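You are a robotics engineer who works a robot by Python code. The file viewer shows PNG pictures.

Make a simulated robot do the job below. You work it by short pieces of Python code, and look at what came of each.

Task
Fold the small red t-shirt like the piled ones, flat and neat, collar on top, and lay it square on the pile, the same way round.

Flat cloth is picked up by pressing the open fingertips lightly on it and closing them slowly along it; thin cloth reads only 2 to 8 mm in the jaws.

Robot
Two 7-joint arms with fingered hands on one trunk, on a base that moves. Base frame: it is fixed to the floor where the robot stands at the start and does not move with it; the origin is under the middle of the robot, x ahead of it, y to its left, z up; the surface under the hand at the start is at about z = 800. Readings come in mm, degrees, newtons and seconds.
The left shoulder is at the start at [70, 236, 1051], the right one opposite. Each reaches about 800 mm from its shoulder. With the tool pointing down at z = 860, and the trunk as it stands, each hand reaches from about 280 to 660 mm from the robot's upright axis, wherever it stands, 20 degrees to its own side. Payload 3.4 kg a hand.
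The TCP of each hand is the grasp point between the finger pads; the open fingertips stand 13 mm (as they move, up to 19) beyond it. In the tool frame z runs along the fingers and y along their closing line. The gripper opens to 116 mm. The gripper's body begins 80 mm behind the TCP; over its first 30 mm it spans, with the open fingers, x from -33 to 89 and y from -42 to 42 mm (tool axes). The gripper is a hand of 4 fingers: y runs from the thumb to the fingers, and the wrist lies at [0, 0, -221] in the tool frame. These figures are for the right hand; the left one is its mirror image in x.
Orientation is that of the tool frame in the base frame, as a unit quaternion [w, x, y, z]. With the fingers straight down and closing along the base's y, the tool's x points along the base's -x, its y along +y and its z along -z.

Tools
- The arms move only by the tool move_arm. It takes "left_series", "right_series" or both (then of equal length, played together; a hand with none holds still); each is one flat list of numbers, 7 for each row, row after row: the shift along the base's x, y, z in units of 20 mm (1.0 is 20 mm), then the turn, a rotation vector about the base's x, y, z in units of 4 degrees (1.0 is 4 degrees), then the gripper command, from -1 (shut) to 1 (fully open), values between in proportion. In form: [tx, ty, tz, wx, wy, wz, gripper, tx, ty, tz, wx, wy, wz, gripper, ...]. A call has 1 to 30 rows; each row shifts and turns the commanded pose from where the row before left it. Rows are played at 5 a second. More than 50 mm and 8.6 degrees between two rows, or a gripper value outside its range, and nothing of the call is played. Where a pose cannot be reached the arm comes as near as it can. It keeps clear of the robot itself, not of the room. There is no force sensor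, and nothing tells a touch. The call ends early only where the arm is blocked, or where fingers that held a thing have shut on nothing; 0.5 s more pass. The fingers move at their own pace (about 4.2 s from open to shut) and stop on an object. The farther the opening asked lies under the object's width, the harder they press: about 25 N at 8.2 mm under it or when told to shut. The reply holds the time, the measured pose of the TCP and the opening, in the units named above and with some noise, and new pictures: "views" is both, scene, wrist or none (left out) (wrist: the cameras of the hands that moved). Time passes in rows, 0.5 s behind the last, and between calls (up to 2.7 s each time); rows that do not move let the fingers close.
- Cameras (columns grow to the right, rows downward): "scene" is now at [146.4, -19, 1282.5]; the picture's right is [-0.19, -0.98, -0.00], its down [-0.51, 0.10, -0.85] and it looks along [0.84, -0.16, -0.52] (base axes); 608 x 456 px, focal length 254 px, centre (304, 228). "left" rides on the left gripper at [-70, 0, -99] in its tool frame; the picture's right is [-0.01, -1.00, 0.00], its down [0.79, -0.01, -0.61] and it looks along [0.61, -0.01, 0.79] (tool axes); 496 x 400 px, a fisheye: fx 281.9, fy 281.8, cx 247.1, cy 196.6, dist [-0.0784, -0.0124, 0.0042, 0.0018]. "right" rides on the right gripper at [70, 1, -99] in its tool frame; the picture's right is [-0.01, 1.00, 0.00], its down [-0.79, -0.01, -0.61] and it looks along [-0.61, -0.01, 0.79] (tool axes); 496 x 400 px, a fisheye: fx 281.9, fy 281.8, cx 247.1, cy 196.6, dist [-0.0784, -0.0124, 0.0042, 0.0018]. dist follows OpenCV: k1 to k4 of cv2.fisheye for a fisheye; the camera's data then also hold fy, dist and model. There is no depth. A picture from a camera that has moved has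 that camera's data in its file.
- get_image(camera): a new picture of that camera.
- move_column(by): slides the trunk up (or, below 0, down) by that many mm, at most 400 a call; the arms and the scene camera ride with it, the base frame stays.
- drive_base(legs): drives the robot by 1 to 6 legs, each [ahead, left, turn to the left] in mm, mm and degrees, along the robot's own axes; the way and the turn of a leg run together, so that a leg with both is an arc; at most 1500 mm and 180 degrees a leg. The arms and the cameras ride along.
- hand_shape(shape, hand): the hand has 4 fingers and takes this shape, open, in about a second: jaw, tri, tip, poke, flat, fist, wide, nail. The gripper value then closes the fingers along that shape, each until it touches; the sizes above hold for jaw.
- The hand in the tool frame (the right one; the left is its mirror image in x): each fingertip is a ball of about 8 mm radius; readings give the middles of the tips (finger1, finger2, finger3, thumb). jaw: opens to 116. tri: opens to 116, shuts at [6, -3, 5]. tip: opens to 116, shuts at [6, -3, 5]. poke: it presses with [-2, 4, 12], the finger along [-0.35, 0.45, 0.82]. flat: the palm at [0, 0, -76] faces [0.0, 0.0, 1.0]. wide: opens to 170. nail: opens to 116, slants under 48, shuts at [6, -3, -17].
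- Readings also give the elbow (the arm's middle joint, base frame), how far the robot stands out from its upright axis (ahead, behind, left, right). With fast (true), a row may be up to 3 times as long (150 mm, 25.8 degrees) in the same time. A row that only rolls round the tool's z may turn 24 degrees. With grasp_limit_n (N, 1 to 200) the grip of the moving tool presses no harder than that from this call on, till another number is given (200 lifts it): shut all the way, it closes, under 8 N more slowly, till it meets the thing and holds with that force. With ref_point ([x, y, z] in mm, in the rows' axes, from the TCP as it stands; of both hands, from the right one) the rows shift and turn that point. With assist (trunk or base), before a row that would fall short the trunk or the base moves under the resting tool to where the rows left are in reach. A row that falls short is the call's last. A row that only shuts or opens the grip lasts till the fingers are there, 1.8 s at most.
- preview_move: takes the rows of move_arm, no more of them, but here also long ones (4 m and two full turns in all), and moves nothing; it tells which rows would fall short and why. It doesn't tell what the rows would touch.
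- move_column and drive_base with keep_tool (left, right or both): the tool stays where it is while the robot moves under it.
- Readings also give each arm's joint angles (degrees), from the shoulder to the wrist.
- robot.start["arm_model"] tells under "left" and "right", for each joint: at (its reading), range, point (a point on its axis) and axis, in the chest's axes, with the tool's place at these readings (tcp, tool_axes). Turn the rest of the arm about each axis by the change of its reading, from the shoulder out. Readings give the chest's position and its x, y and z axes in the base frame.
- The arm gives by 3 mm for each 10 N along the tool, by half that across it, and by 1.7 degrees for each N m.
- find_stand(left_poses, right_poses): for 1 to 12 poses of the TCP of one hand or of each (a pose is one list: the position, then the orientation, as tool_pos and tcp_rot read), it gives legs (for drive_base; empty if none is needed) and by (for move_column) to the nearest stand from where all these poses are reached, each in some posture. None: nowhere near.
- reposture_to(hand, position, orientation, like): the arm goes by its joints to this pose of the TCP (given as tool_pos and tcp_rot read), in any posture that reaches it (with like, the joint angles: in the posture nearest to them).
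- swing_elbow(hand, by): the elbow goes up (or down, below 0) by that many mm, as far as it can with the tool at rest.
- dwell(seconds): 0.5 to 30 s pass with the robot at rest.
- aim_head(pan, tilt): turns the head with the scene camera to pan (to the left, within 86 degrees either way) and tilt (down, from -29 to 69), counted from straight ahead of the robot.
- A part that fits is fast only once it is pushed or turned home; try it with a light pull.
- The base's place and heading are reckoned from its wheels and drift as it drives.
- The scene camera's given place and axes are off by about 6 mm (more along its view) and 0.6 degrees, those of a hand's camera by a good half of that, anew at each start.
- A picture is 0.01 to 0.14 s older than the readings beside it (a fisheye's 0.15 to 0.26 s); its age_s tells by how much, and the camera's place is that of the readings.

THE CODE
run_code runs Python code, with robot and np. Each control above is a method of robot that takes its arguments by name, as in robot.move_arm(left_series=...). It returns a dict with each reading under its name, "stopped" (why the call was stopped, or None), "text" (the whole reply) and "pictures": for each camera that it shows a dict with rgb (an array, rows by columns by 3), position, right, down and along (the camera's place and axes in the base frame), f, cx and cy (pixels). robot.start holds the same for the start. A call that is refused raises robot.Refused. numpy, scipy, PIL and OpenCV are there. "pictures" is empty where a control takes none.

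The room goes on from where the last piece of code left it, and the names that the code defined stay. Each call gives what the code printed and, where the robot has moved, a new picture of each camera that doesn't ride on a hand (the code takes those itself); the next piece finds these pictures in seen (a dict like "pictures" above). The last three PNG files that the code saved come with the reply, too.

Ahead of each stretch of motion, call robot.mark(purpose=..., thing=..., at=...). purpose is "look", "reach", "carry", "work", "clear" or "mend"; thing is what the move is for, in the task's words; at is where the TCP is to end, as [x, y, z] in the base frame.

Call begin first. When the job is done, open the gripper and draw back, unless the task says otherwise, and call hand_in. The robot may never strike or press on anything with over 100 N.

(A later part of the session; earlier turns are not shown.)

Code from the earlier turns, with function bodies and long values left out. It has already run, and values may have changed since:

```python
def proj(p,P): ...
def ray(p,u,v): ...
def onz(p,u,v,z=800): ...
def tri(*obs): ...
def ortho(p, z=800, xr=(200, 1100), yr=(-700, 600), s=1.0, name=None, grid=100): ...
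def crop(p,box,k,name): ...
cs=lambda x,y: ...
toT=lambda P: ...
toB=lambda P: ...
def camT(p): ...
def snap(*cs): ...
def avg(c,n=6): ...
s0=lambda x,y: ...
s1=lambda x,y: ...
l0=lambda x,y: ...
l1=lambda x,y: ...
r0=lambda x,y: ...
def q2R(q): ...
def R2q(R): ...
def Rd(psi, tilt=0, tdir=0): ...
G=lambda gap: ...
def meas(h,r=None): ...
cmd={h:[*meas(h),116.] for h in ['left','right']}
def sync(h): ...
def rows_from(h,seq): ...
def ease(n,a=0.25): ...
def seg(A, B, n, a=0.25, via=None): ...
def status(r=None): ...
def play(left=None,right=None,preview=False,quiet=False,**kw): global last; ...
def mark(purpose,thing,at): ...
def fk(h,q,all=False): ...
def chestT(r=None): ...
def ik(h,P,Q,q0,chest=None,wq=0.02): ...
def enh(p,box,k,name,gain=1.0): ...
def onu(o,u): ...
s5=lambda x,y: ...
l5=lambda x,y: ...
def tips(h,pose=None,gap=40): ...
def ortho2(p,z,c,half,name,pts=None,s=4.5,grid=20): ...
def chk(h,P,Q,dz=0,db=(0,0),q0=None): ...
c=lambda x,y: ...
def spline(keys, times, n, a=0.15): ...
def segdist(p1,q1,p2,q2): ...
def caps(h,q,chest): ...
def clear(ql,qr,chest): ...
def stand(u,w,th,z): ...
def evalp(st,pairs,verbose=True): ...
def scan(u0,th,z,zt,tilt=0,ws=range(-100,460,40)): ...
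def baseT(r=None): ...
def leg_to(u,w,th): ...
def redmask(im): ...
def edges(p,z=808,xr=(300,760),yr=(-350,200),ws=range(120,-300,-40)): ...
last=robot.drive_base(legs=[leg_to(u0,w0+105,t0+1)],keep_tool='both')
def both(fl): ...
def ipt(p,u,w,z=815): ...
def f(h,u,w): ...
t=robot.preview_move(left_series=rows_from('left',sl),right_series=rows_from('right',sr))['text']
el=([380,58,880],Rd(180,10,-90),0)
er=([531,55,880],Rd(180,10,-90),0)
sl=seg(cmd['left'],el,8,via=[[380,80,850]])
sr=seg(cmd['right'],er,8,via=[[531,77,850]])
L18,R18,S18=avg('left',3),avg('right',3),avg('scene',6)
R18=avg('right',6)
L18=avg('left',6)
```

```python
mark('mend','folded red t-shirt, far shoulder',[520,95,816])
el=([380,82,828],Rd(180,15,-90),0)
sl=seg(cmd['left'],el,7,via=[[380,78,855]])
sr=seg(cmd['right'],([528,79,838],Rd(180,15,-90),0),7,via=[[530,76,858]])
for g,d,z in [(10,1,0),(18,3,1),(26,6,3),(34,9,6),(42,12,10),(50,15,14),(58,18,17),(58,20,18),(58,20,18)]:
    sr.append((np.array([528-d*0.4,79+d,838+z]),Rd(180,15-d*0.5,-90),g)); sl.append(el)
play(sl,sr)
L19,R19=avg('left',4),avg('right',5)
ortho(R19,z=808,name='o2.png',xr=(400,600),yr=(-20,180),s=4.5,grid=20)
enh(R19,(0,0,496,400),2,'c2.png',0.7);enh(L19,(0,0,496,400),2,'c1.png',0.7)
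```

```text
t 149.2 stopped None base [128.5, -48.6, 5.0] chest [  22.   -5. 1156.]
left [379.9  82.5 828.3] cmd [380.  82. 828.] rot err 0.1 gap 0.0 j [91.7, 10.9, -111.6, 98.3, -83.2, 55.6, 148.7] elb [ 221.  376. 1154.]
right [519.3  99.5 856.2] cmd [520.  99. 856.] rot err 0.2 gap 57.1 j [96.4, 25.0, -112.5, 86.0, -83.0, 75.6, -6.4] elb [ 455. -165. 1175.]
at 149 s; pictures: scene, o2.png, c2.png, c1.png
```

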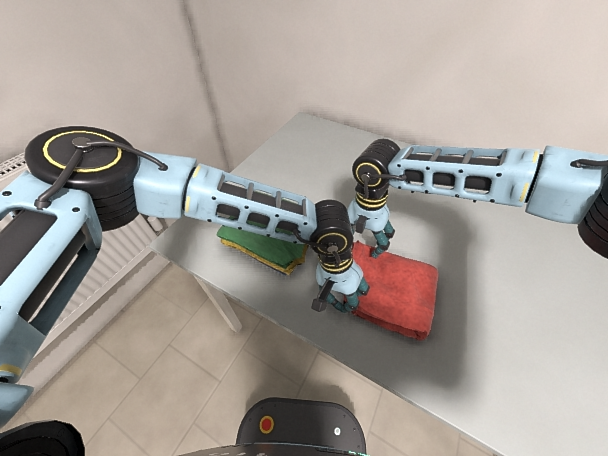

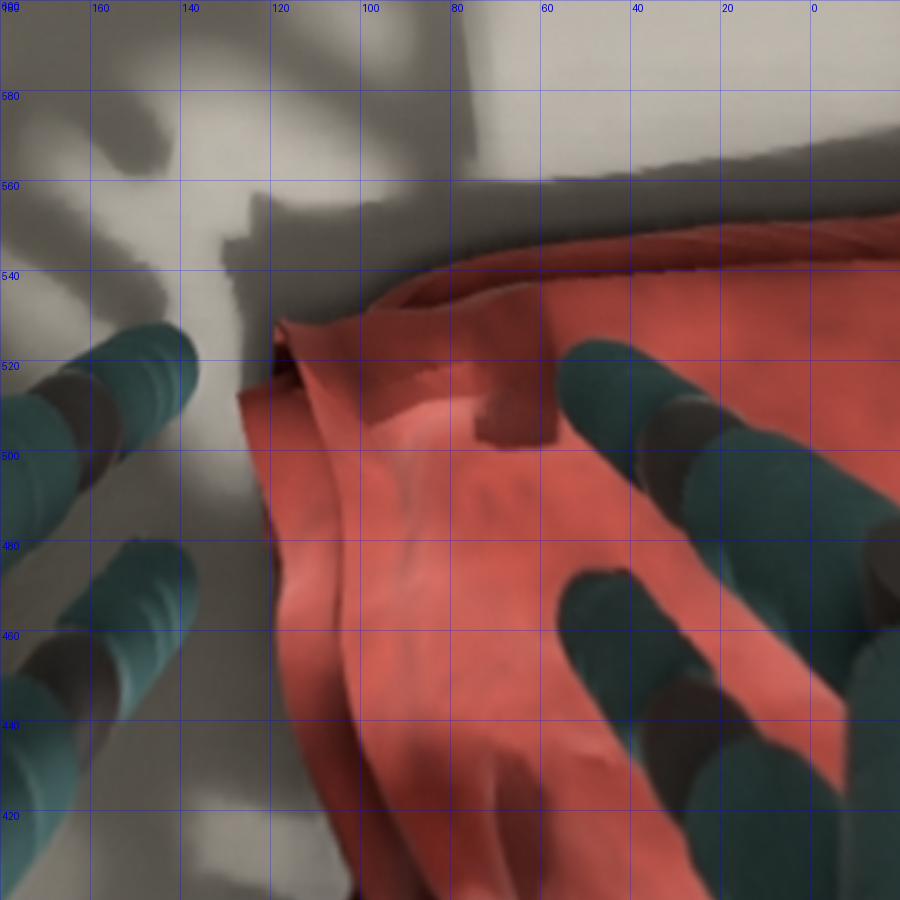

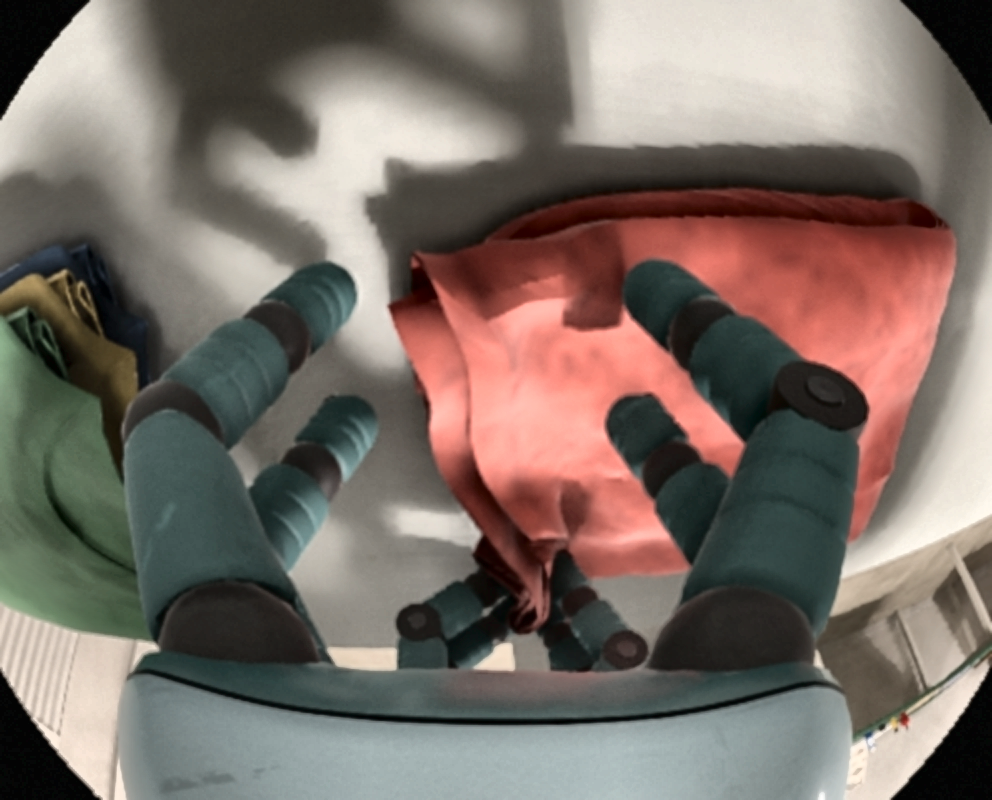

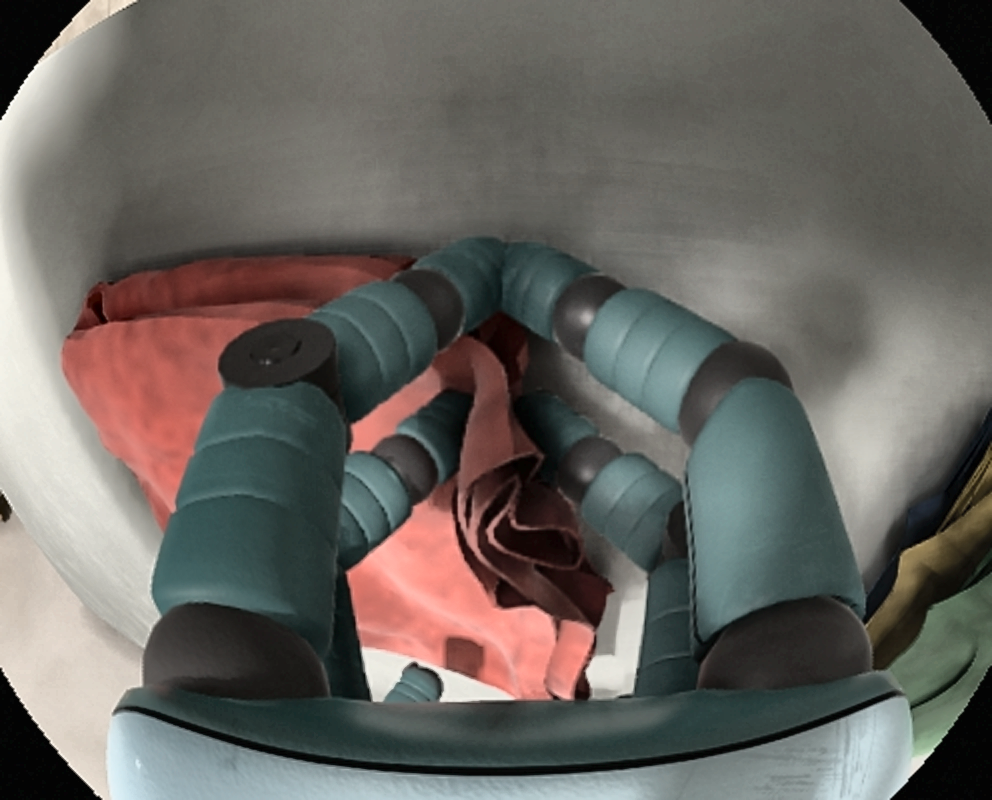

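```python
g0=([516,96,814.5],Rd(180,3,-90),64)
sr=seg(cmd['right'],g0,7,a=0.3,via=[[517,98,840]])+[g0]
for g in [59,54,49,44,39,34,29,24,19,14,9,4,0,0,0,0]:
    k=min((64-g)/56,1)
    sr.append((np.array([516,96-18*k,814.5]),Rd(180,3+6*k,-90),g))
play(right=sr)
print(last['right_fingertips'])
L19,R19=avg('left',3),avg('right',3)
enh(R19,(0,0,496,400),2,'c2.png',0.7);enh(L19,(0,0,496,400),2,'c1.png',0.7)
```

```text
t 154.4 stopped None base [128.5, -48.6, 5.0] chest [  22.   -4. 1157.]
left [379.3  82.5 828.2] cmd [380.  82. 828.] rot err 0.1 gap 0.0 j [91.7, 10.9, -111.6, 98.2, -83.2, 55.6, 148.7] elb [ 221.  376. 1154.]
right [515.9  80.2 816.8] cmd [516.   78.  814.5] rot err 0.1 gap 18.0 j [92.9, 23.9, -115.5, 84.7, -85.9, 75.0, -5.8] elb [ 455. -161. 1157.]
[[19.4, 6.3, 0.4], [-18.6, 11.8, 2.5], [-18.6, -7.8, 1.5], [19.4, -10.3, 1.5]]
at 155 s; pictures: scene, c2.png, c1.png
```

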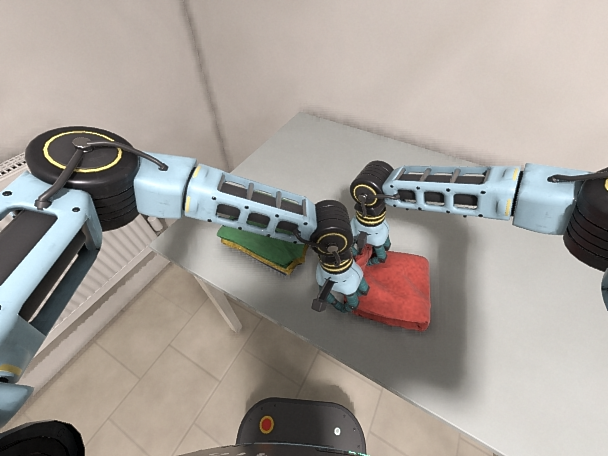

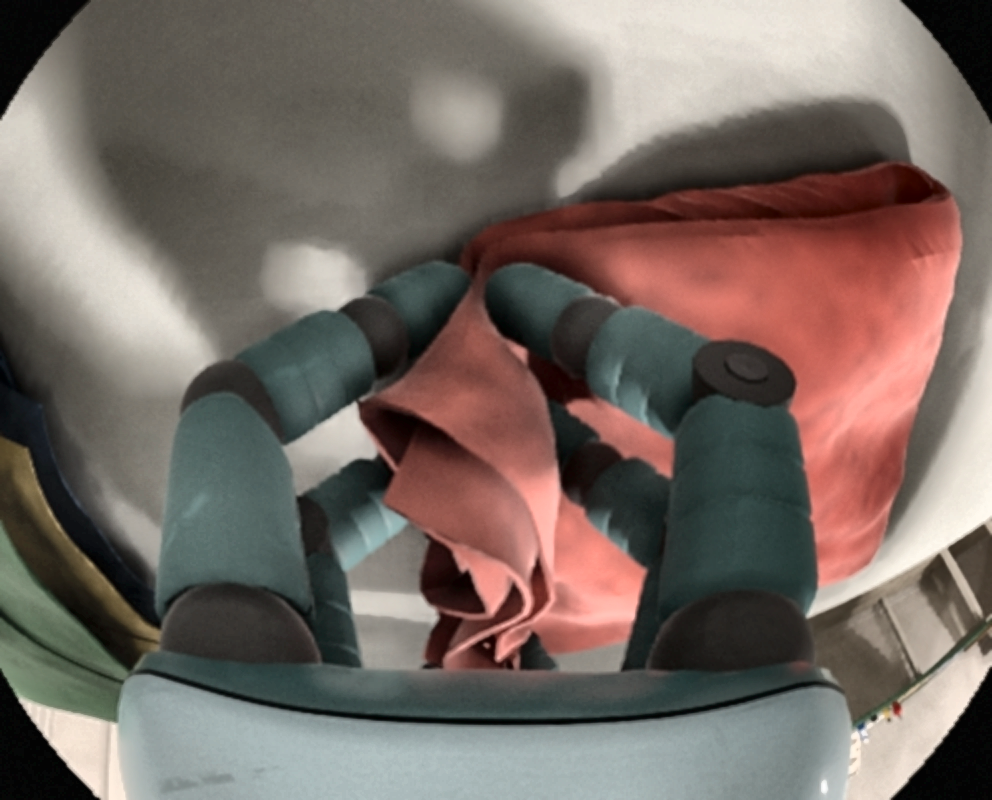

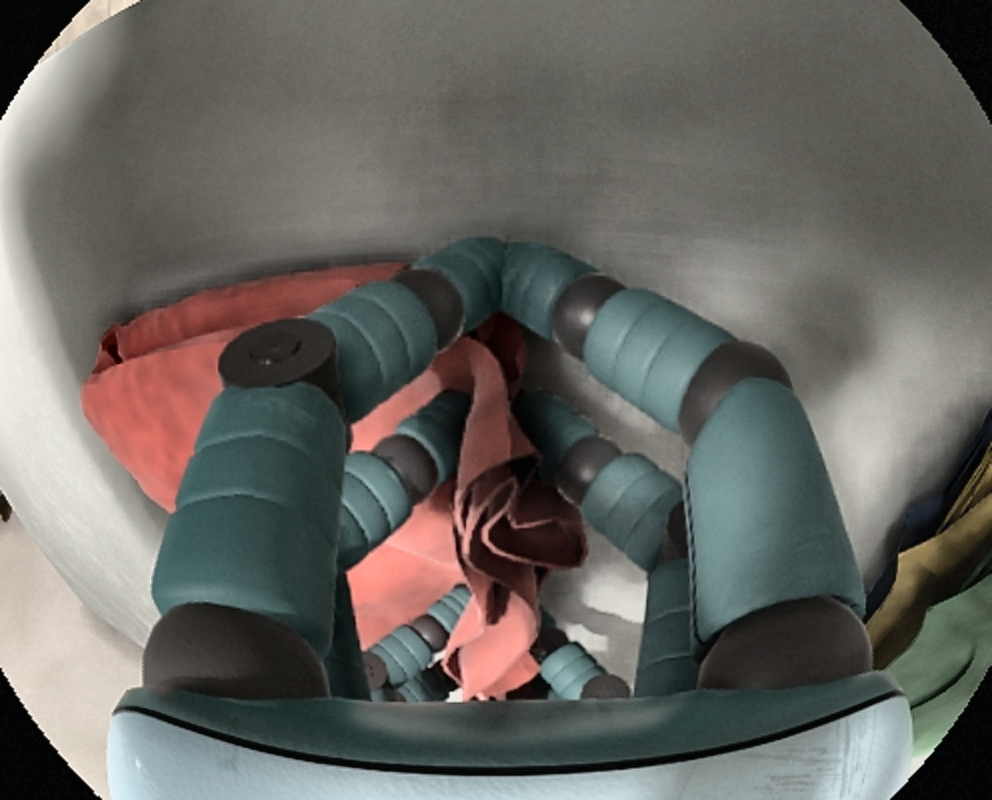

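```python
mark('carry','folded red t-shirt, onto the pile',[457,240,885])
el=([380,58,890],Rd(180,8,-90),0); er=([516,58,882],Rd(180,8,-90),0)
sl=seg(cmd['left'],el,9,via=[[380,80,858]]); sr=seg(cmd['right'],er,9,via=[[516,77,848]])
play(sl,sr)
print(last['left_fingertips'],last['right_fingertips'])
L18,R18,S18=avg('left',3),avg('right',3),avg('scene',6);enh(L18,(0,0,496,400),2,'c1.png',0.5);enh(R18,(0,0,496,400),2,'c2.png',0.5);enh(S18,(300,225,450,350),7,'c3.png',0.6)
```

```text
t 157.6 stopped None base [128.5, -48.6, 5.0] chest [  23.   -5. 1157.]
left [380.2  58.2 889.7] cmd [380.  58. 890.] rot err 0.3 gap 0.0 j [99.6, 4.0, -106.7, 97.8, -78.8, 65.5, 155.1] elb [ 234.  345. 1195.]
right [516.   59.4 881.6] cmd [516.  58. 882.] rot err 0.4 gap 16.0 j [101.1, 30.9, -113.7, 93.4, -82.0, 79.9, -5.9] elb [ 454. -194. 1193.]
[[-18.6, 5.0, 7.0], [20.4, 9.8, 2.9], [19.8, -8.1, 3.3], [-18.0, -4.0, 4.4]] [[19.4, 6.3, 0.4], [-19.2, 12.1, 3.0], [-19.0, -7.7, 3.0], [19.4, -10.3, 1.5]]
at 158 s; pictures: scene, c1.png, c2.png, c3.png
```

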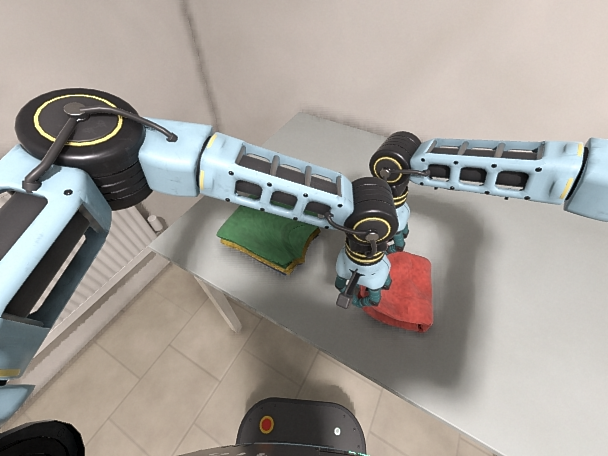

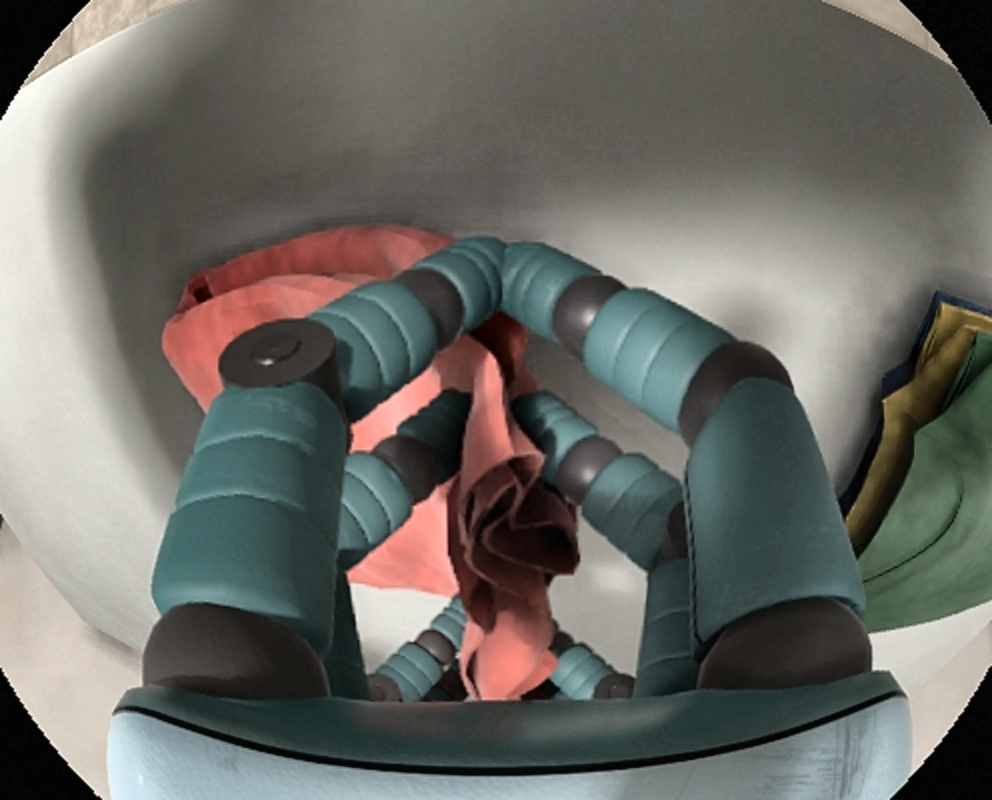

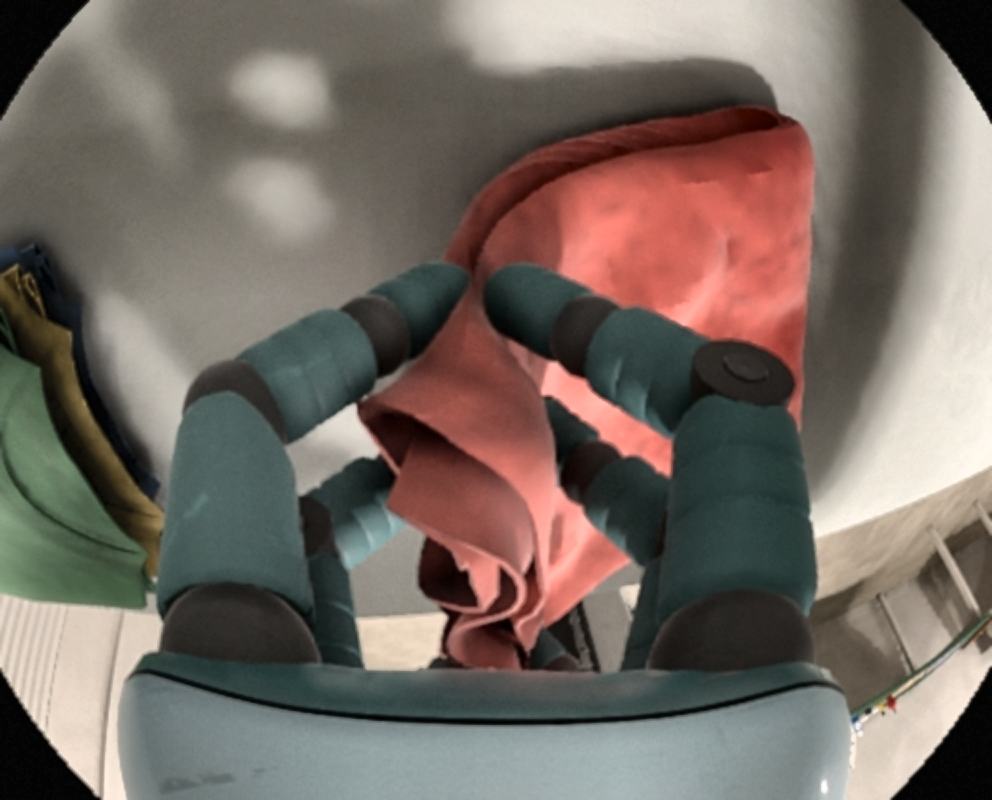

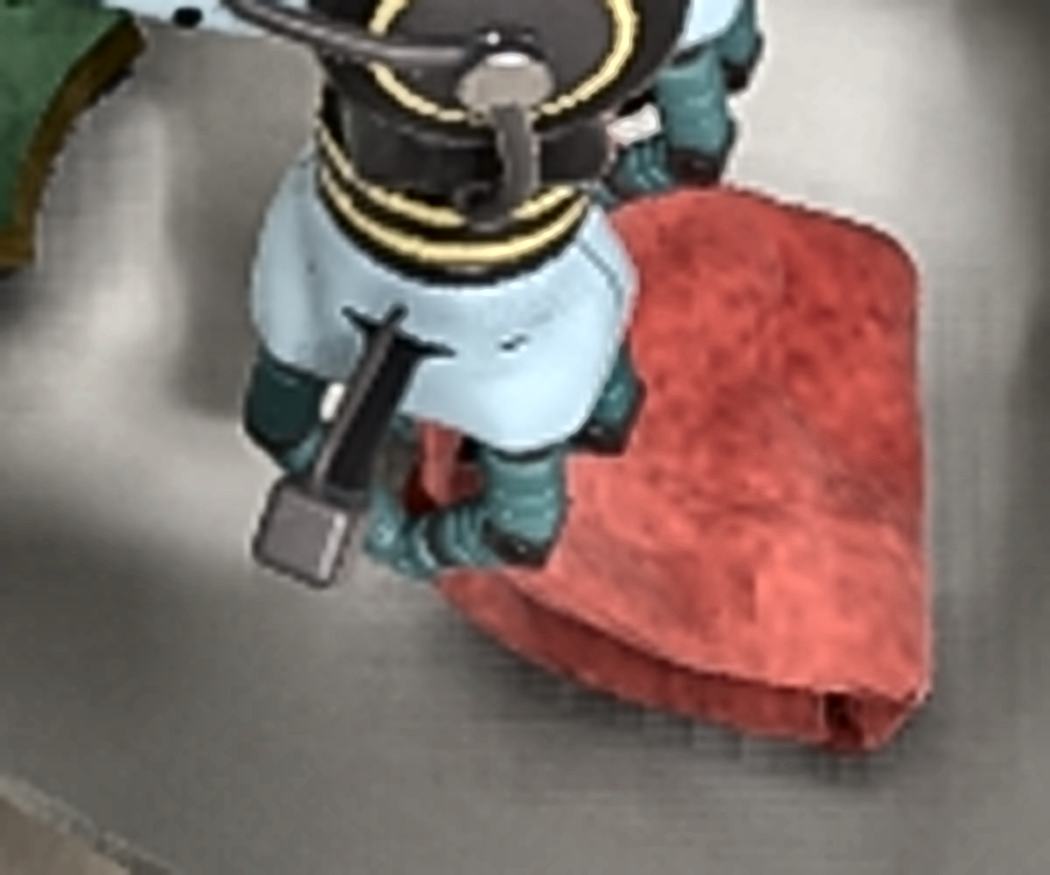

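```python
el=([380,70,1065],Rd(180,10,90),0); er=([517,70,1051],Rd(180,10,90),0)
sl=seg(cmd['left'],el,14,via=[[380,30,950]]); sr=seg(cmd['right'],er,14,via=[[516,30,938]])
t=robot.preview_move(left_series=rows_from('left',sl),right_series=rows_from('right',sr))['text'];print(t[:300])
if 'every row' in t:
    play(sl,sr)
    print(last['left_fingertips'],last['right_fingertips'])
    L20,R20,S20=avg('left',3),avg('right',3),avg('scene',6);enh(L20,(0,0,496,400),2,'c1.png',0.5);enh(R20,(0,0,496,400),2,'c2.png',0.5);enh(S20,(200,150,450,350),4.5,'c3.png',0.5)
```

```text
every row is in reach
left fingertips at the last pose, as now bent (base frame): [[476.0, -97.0, 1058.0], [510.0, -115.0, 1060.0], [516.0, -98.0, 1063.0], [480.0, -89.0, 1061.0]]
right fingertips at the last pose, as now bent (base frame): [[640.0, -158.0, 1050.0], [603.0, -150.0, 1046.0], [609.0, 
t 160.8 stopped None base [128.5, -48.6, 5.0] chest [  22.   -6. 1156.]
left [ 379.6   70.3 1064.3] cmd [ 380.   70. 1065.] rot err 0.2 gap 0.0 j [119.5, -4.2, -93.9, 86.2, -64.7, 95.2, 153.5] elb [ 219.  293. 1288.]
right [ 517.1   70.7 1050.3] cmd [ 517.   70. 1051.] rot err 0.3 gap 15.3 j [114.4, 43.9, -100.4, 99.9, -69.9, 83.9, -10.1] elb [ 434. -261. 1241.]
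[[-18.6, 5.0, 7.0], [20.4, 9.8, 2.9], [19.8, -8.1, 3.3], [-18.0, -4.0, 4.4]] [[19.4, 6.3, 0.4], [-19.3, 11.3, 3.4], [-19.4, -8.1, 1.5], [18.8, -11.2, 1.6]]
at 161 s; pictures: scene, c1.png, c2.png, c3.png
```

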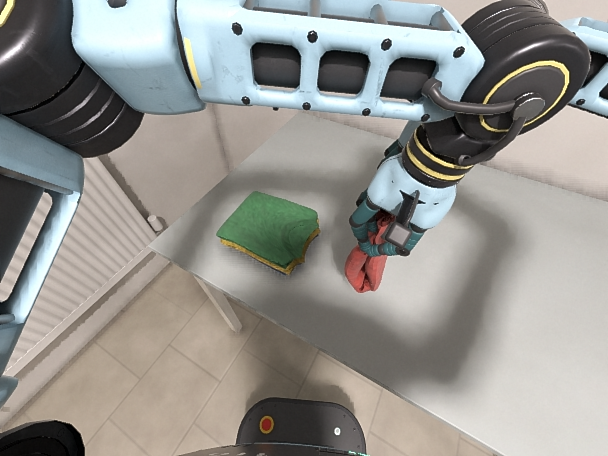

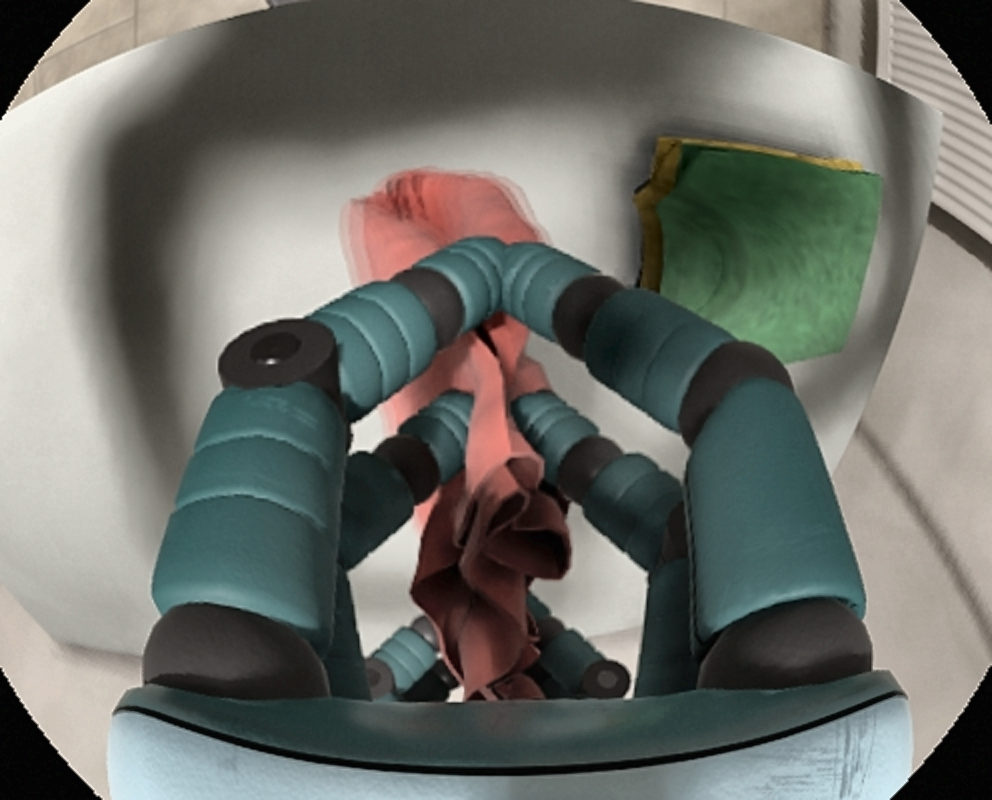

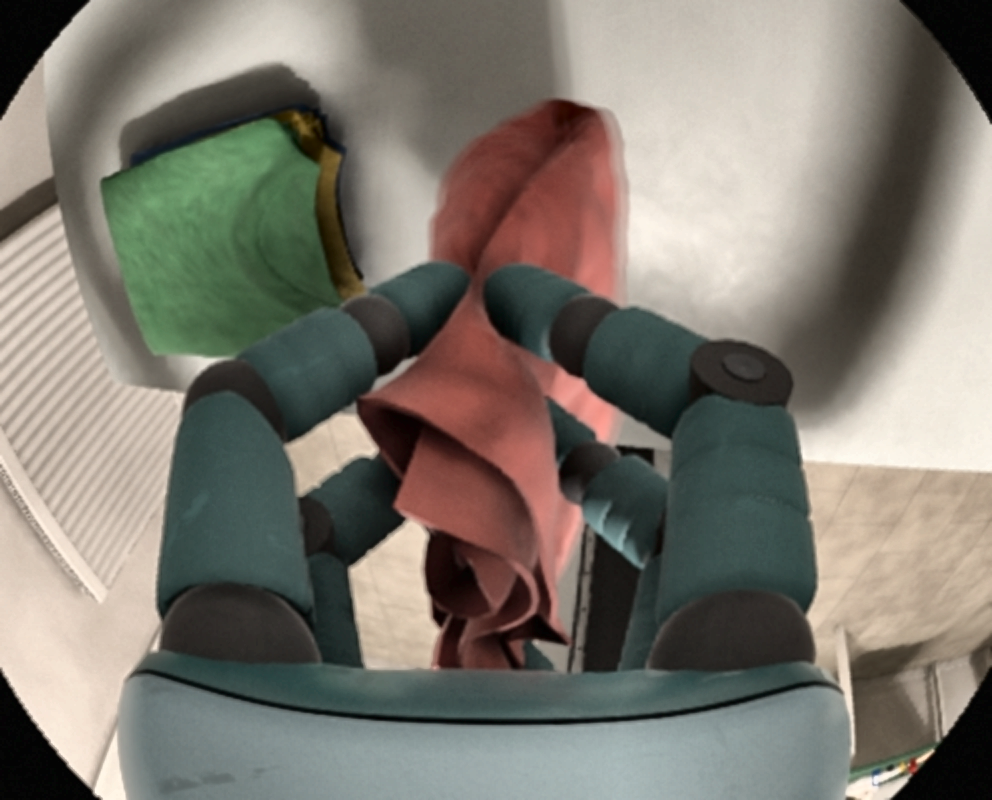

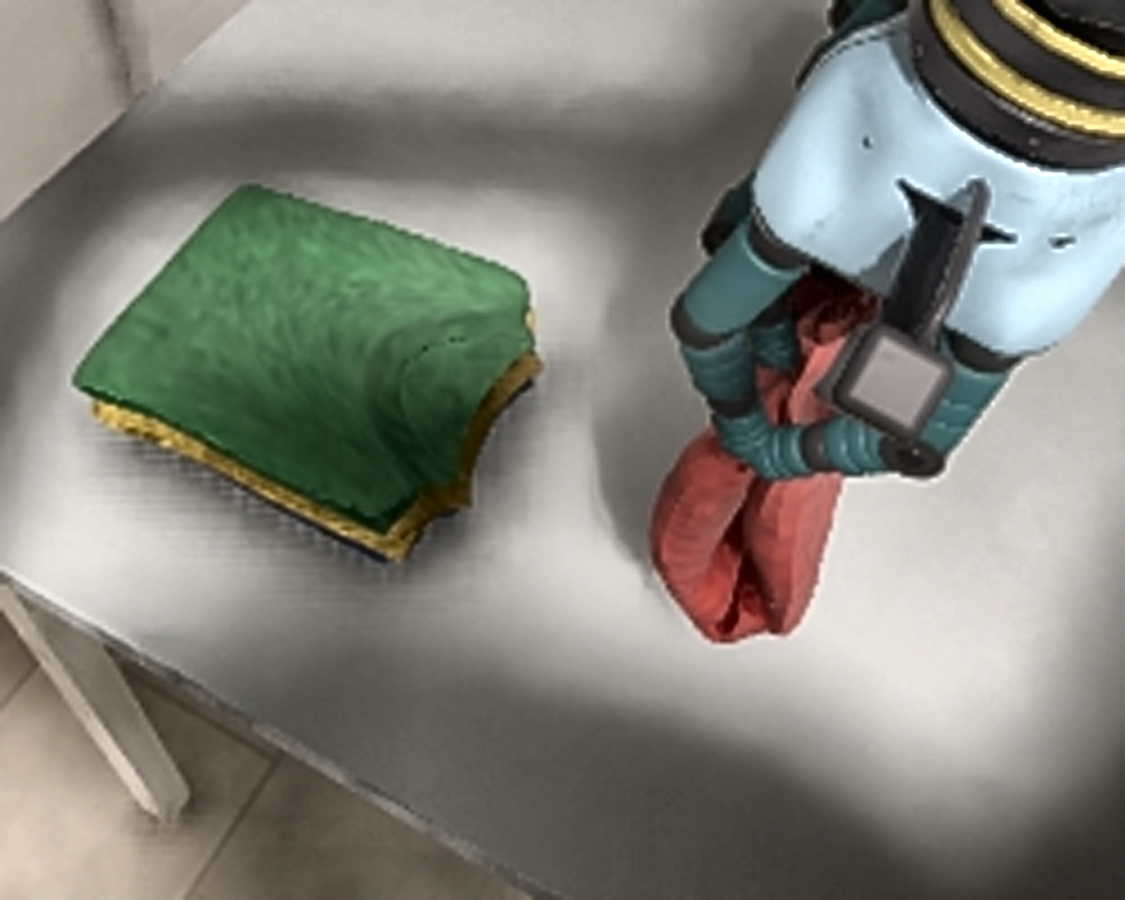

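```python
u0,w0,t0=baseT()
last=robot.drive_base(legs=[leg_to(u0+5,w0+135,t0+2)])
sync('left');sync('right');status();print(baseT())
L21,R21,S21=avg('left',3),avg('right',3),avg('scene',5)
ortho(L21,z=849,name='o1.png',xr=(320,600),yr=(160,500),s=3,grid=20)
ortho(R21,z=849,name='o2.png',xr=(320,600),yr=(160,500),s=3,grid=20)
ortho(S21,z=849,name='o3.png',xr=(320,600),yr=(160,500),s=3,grid=20)
```

```text
t 163.2 stopped None base [185.0, 73.6, 7.1] chest [  29.  130. 1156.]
left [ 384.   218.7 1064. ] cmd [ 384.   218.7 1064. ] rot err 0.0 gap 0.0 j [119.5, -4.2, -93.9, 86.0, -64.7, 95.3, 153.4] elb [ 214.  434. 1288.]
right [ 520.7  223.7 1050.2] cmd [ 520.7  223.7 1050.2] rot err 0.0 gap 15.3 j [114.5, 43.9, -100.4, 99.9, -69.9, 83.9, -10.0] elb [ 449. -112. 1242.]
(np.float64(29.195092149344493), np.float64(128.8042957140455), 26.9)
at 164 s; pictures: scene, o1.png, o2.png, o3.png
```

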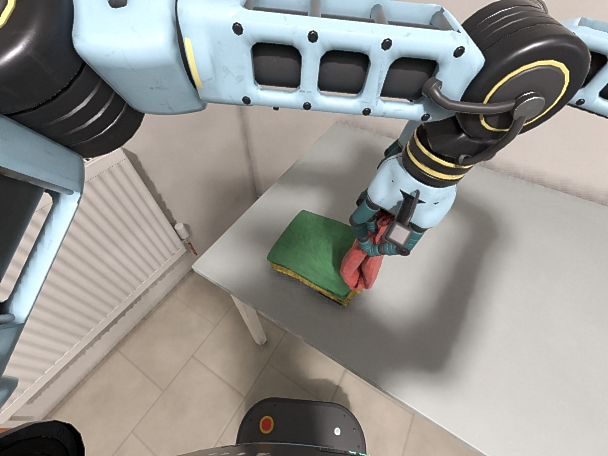

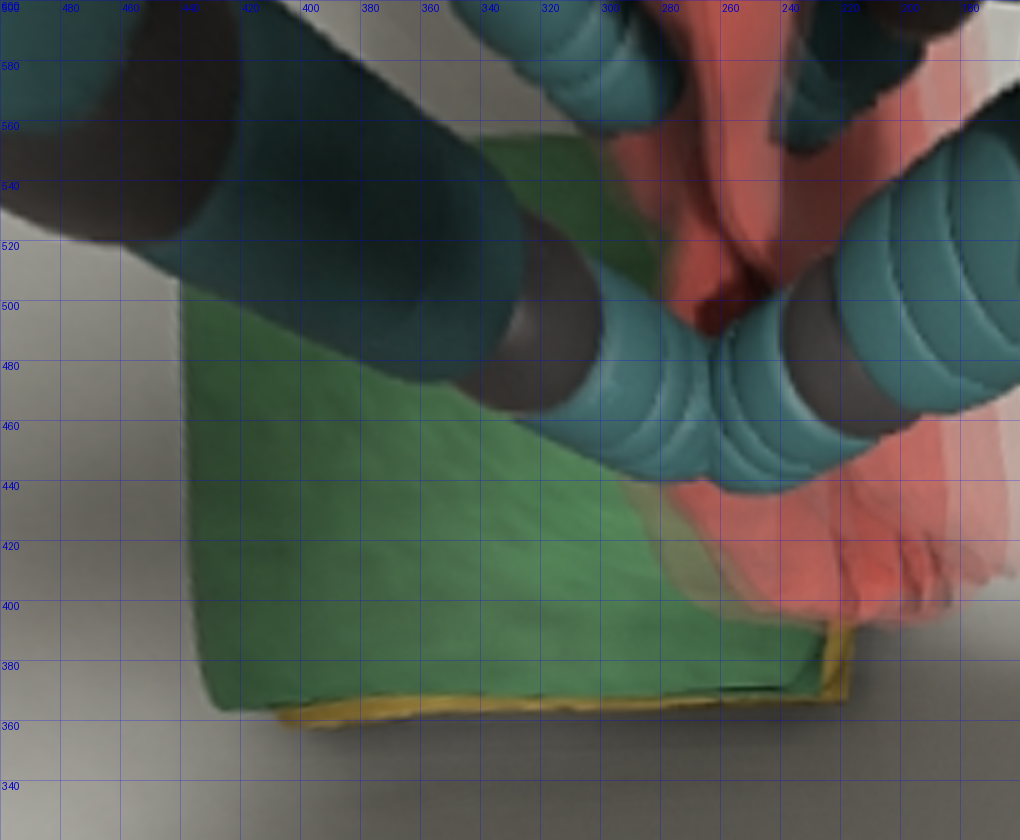

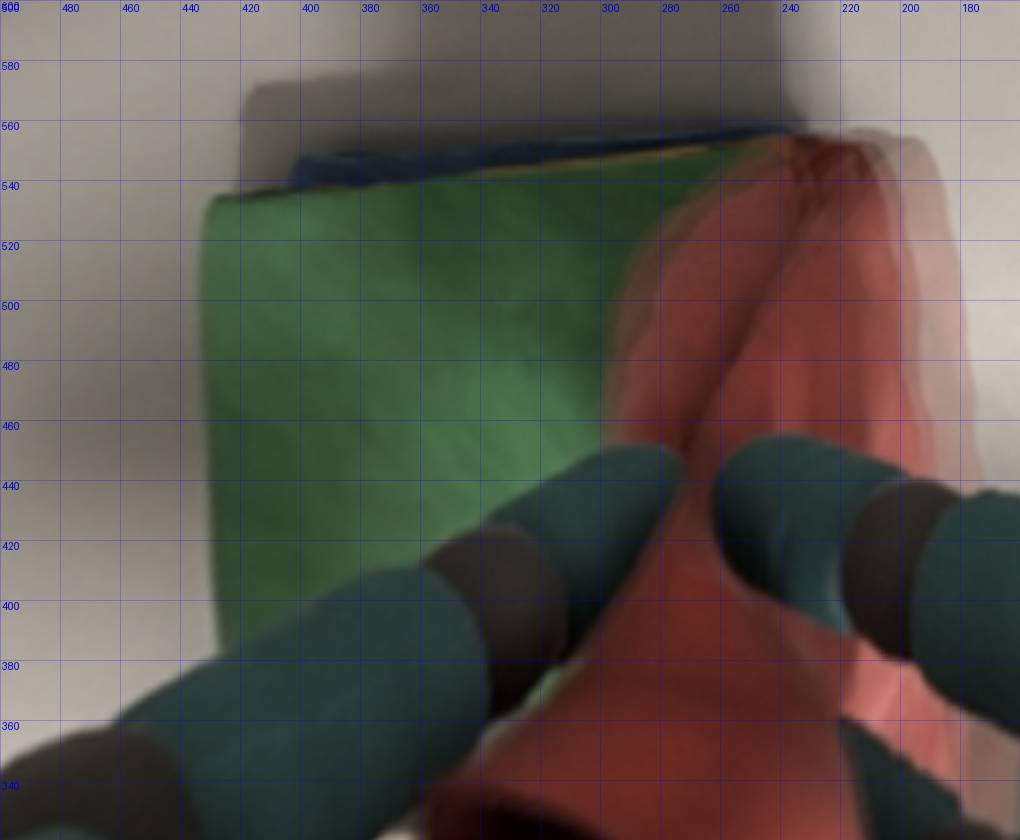

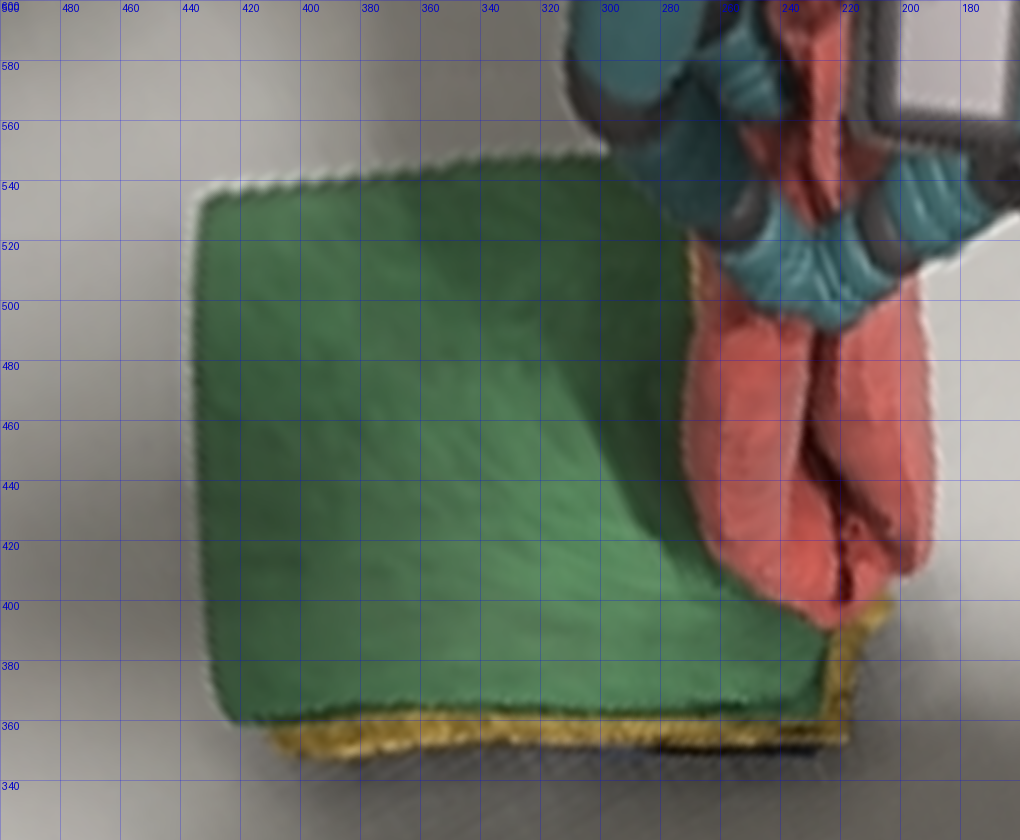

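```python
L21,R21,S21=snap('left','right','scene')
enh(L21,(120,50,380,200),4,'c1.png',0.4);enh(R21,(130,20,390,170),4,'c2.png',0.4);enh(S21,(320,220,410,310),8,'c3.png',0.4)
def PP(w,z,t,dw=24,dz=0,uc=None):
    uc=462-(w-240)*0.06 if uc is None else uc
    return (([uc-77,w,z],Rd(183,t,93)),([uc+59,w+dw,z+dz],Rd(183,t,93)))
pairs=[PP(400,1050,30,8,-18),PP(340,950,38,18,-10),PP(262,875,45),PP(185,885,45)]
for st in [(29,129,27,1156),(29,129,15,1156),(20,80,18,1156),(0,60,20,1156)]:
    print(st)
    stt=stand(*st); ql=np.array(last['left_joint angles']); qr=np.array(last['right_joint angles'])
    for (PL,QL),(PR,QR) in pairs:
        a,e1,_=ik('left',PL,QL,ql,stt); b,e2,_=ik('right',PR,QR,qr,stt); print('  ',round(e1),round(e2),a.round(),b.round(),round(clear(a,b,stt)))
```

```text
(29, 129, 27, 1156)
   0 0 [ 123.   13. -108.  100.  -76.  101.  144.] [103.  22. -96.  80. -73.  61.  -9.] 43
   0 0 [ 115.   -7. -117.   94.  -79.   96.  157.] [  93.   38. -101.   97.  -82.   43.  -10.] 40
   2 0 [  85.  -22. -110.   73. -103.  114.  160.] [  84.   53. -105.  105.  -81.   29.  -25.] 37
   43 0 [  81.  -22. -100.   77. -110.  114.  162.] [  87.   68. -107.  113.  -71.   32.  -39.] 62
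(29, 129, 15, 1156)
   0 0 [ 126.   29. -111.  113.  -75.  104.  152.] [101.   0. -93.  60. -69.  64. -20.] 35
   0 0 [ 118.    7. -120.  107.  -77.   96.  166.] [ 90.  18. -97.  81. -76.  47. -21.] 33
   0 0 [ 105.  -17. -125.   85.  -77.   98.  171.] [ 79.  34. -98.  91. -76.  35. -33.] 28
   7 0 [  88.  -22. -110.   71.  -93.  114.  170.] [ 80.  48. -98. 100. -70.  37. -42.] 27
(20, 80, 18, 1156)
   0 0 [ 126.   32. -114.  110.  -80.  102.  143.] [100.  -9. -93.  43. -67.  66. -25.] 30
   0 0 [ 118.   11. -122.  106.  -82.   95.  159.] [ 89.  12. -97.  71. -75.  47. -22.] 33
   0 0 [ 105.  -12. -127.   88.  -81.   96.  167.] [ 79.  29. -98.  85. -77.  35. -30.] 30
   0 0 [  97.  -22. -118.   73.  -85.  107.  166.] [ 81.  43. -98.  96. -73.  36. -36.] 26
(0, 60, 20, 1156)
   0 0 [ 124.   29. -115.  103.  -82.  101.  137.] [ 98. -18. -93.  21. -65.  70. -35.] 18
   0 0 [ 116.   10. -123.  100.  -84.   94.  153.] [ 88.   9. -96.  62. -73.  49. -26.] 28
   0 0 [ 104.  -12. -128.   83.  -84.   95.  161.] [ 79.  26. -96.  78. -74.  36. -34.] 27
   0 0 [  96.  -22. -118.   69.  -88.  106.  160.] [ 80.  42. -97.  91. -71.  37. -38.] 24
at 164 s; pictures: c1.png, c2.png, c3.png
```

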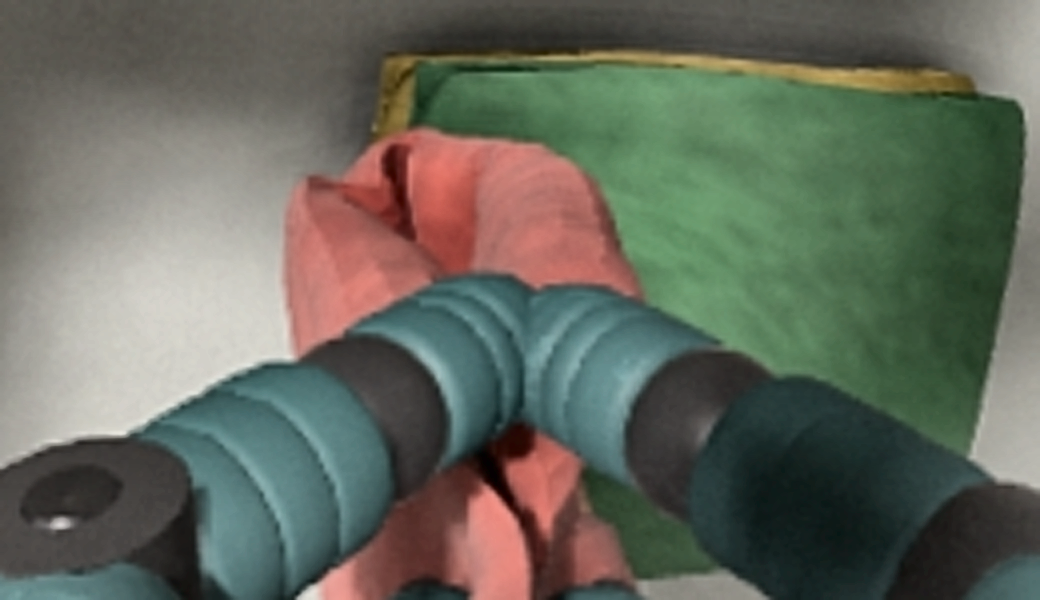

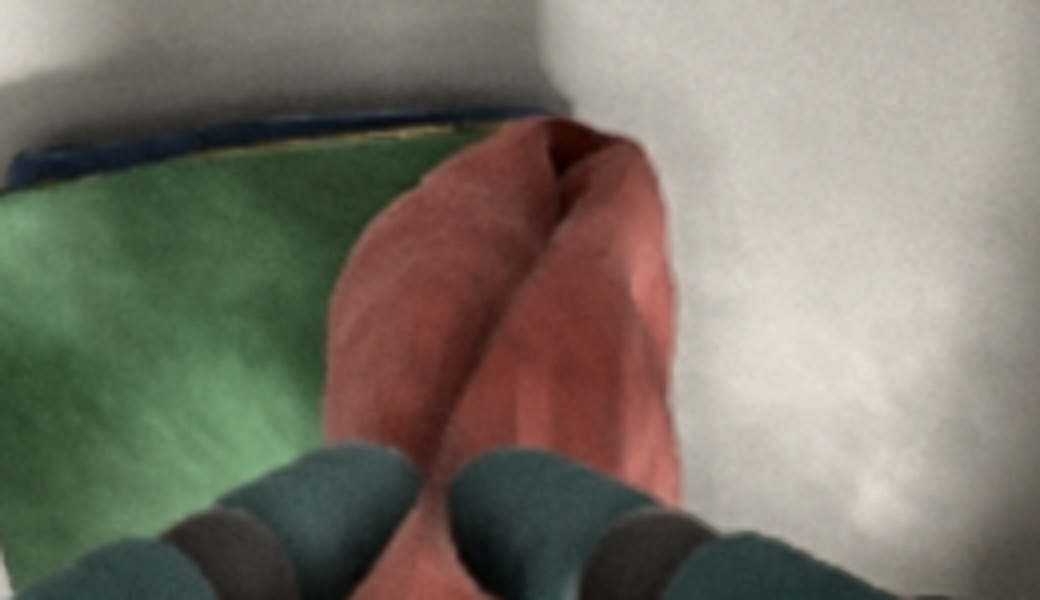

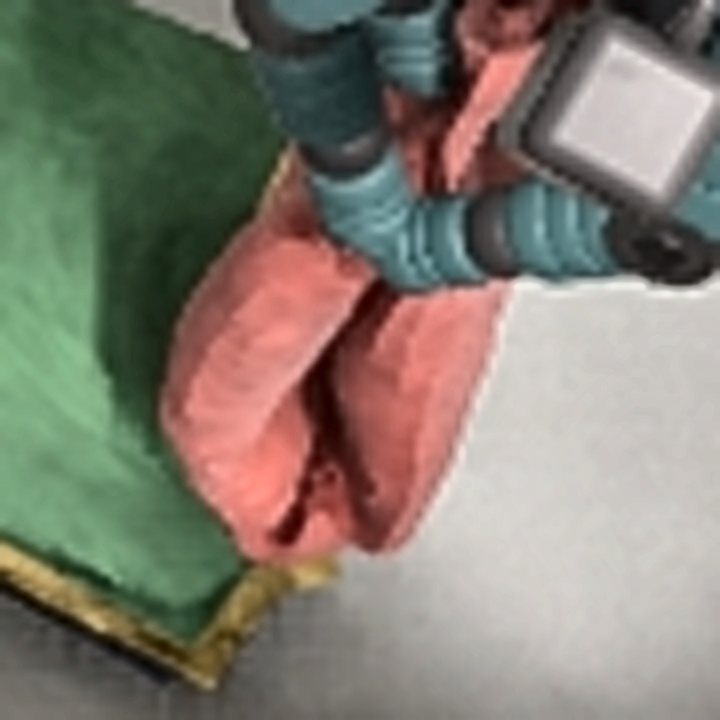

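```python
print('near bottom',tri((L21,120+400/4-.5,50+138/4-.5),(S21,320+280/8-.5,220+555/8-.5)),tri((L21,120+305/4-.5,50+178/4-.5),(S21,320+385/8-.5,220+552/8-.5)))
print('far bottom',[onz(R21,130+560/4-.5,20+118/4-.5,z).round() for z in (880,895)])
(PL,QL),(PR,QR)=PP(402,1058,25,8,-19)
sl=seg(cmd['left'],(PL,QL,0),14,a=0.45); sr=seg(cmd['right'],(PR,QR,0),14,a=0.45)
t=robot.preview_move(left_series=rows_from('left',sl),right_series=rows_from('right',sr))['text'];print(t[:200])
if 'every row' in t:
    play(sl,sr)
    snap('left','right','scene')
    L22,R22,S22=snap('left','right','scene')
    enh(L22,(0,0,496,400),2,'c1.png',0.4);enh(R22,(0,0,496,400),2,'c2.png',0.4);enh(S22,(200,150,400,320),5,'c3.png',0.4)
```

```text
near bottom (array([385.4, 219.4, 870.1]), array([3., 3.])) (array([392.9, 195.3, 882.3]), array([1.7, 1.7]))
far bottom [array([559., 232., 880.]), array([561., 230., 895.])]
every row is in reach
left fingertips at the last pose, as now bent (base frame): [[584.0, 216.0, 1051.0], [618.0, 199.0, 1051.0], [623.0, 215.0, 1059.0], [587.0, 223.0, 1056.0]]
right fingertips at t
t 167.2 stopped None base [185.1, 73.7, 7.1] chest [  29.  129. 1156.]
left [ 374.9  401.5 1058.2] cmd [ 375.3  402.  1058. ] rot err 0.4 gap 0.0 j [122.4, 17.2, -104.8, 101.0, -75.5, 100.6, 142.9] elb [ 163.  523. 1295.]
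right [ 510.6  409.4 1039.1] cmd [ 511.3  410.  1039. ] rot err 0.2 gap 14.8 j [104.4, 18.1, -95.3, 75.9, -72.9, 67.8, -9.2] elb [ 454.   15. 1221.]
at 168 s; pictures: scene, c1.png, c2.png, c3.png
```

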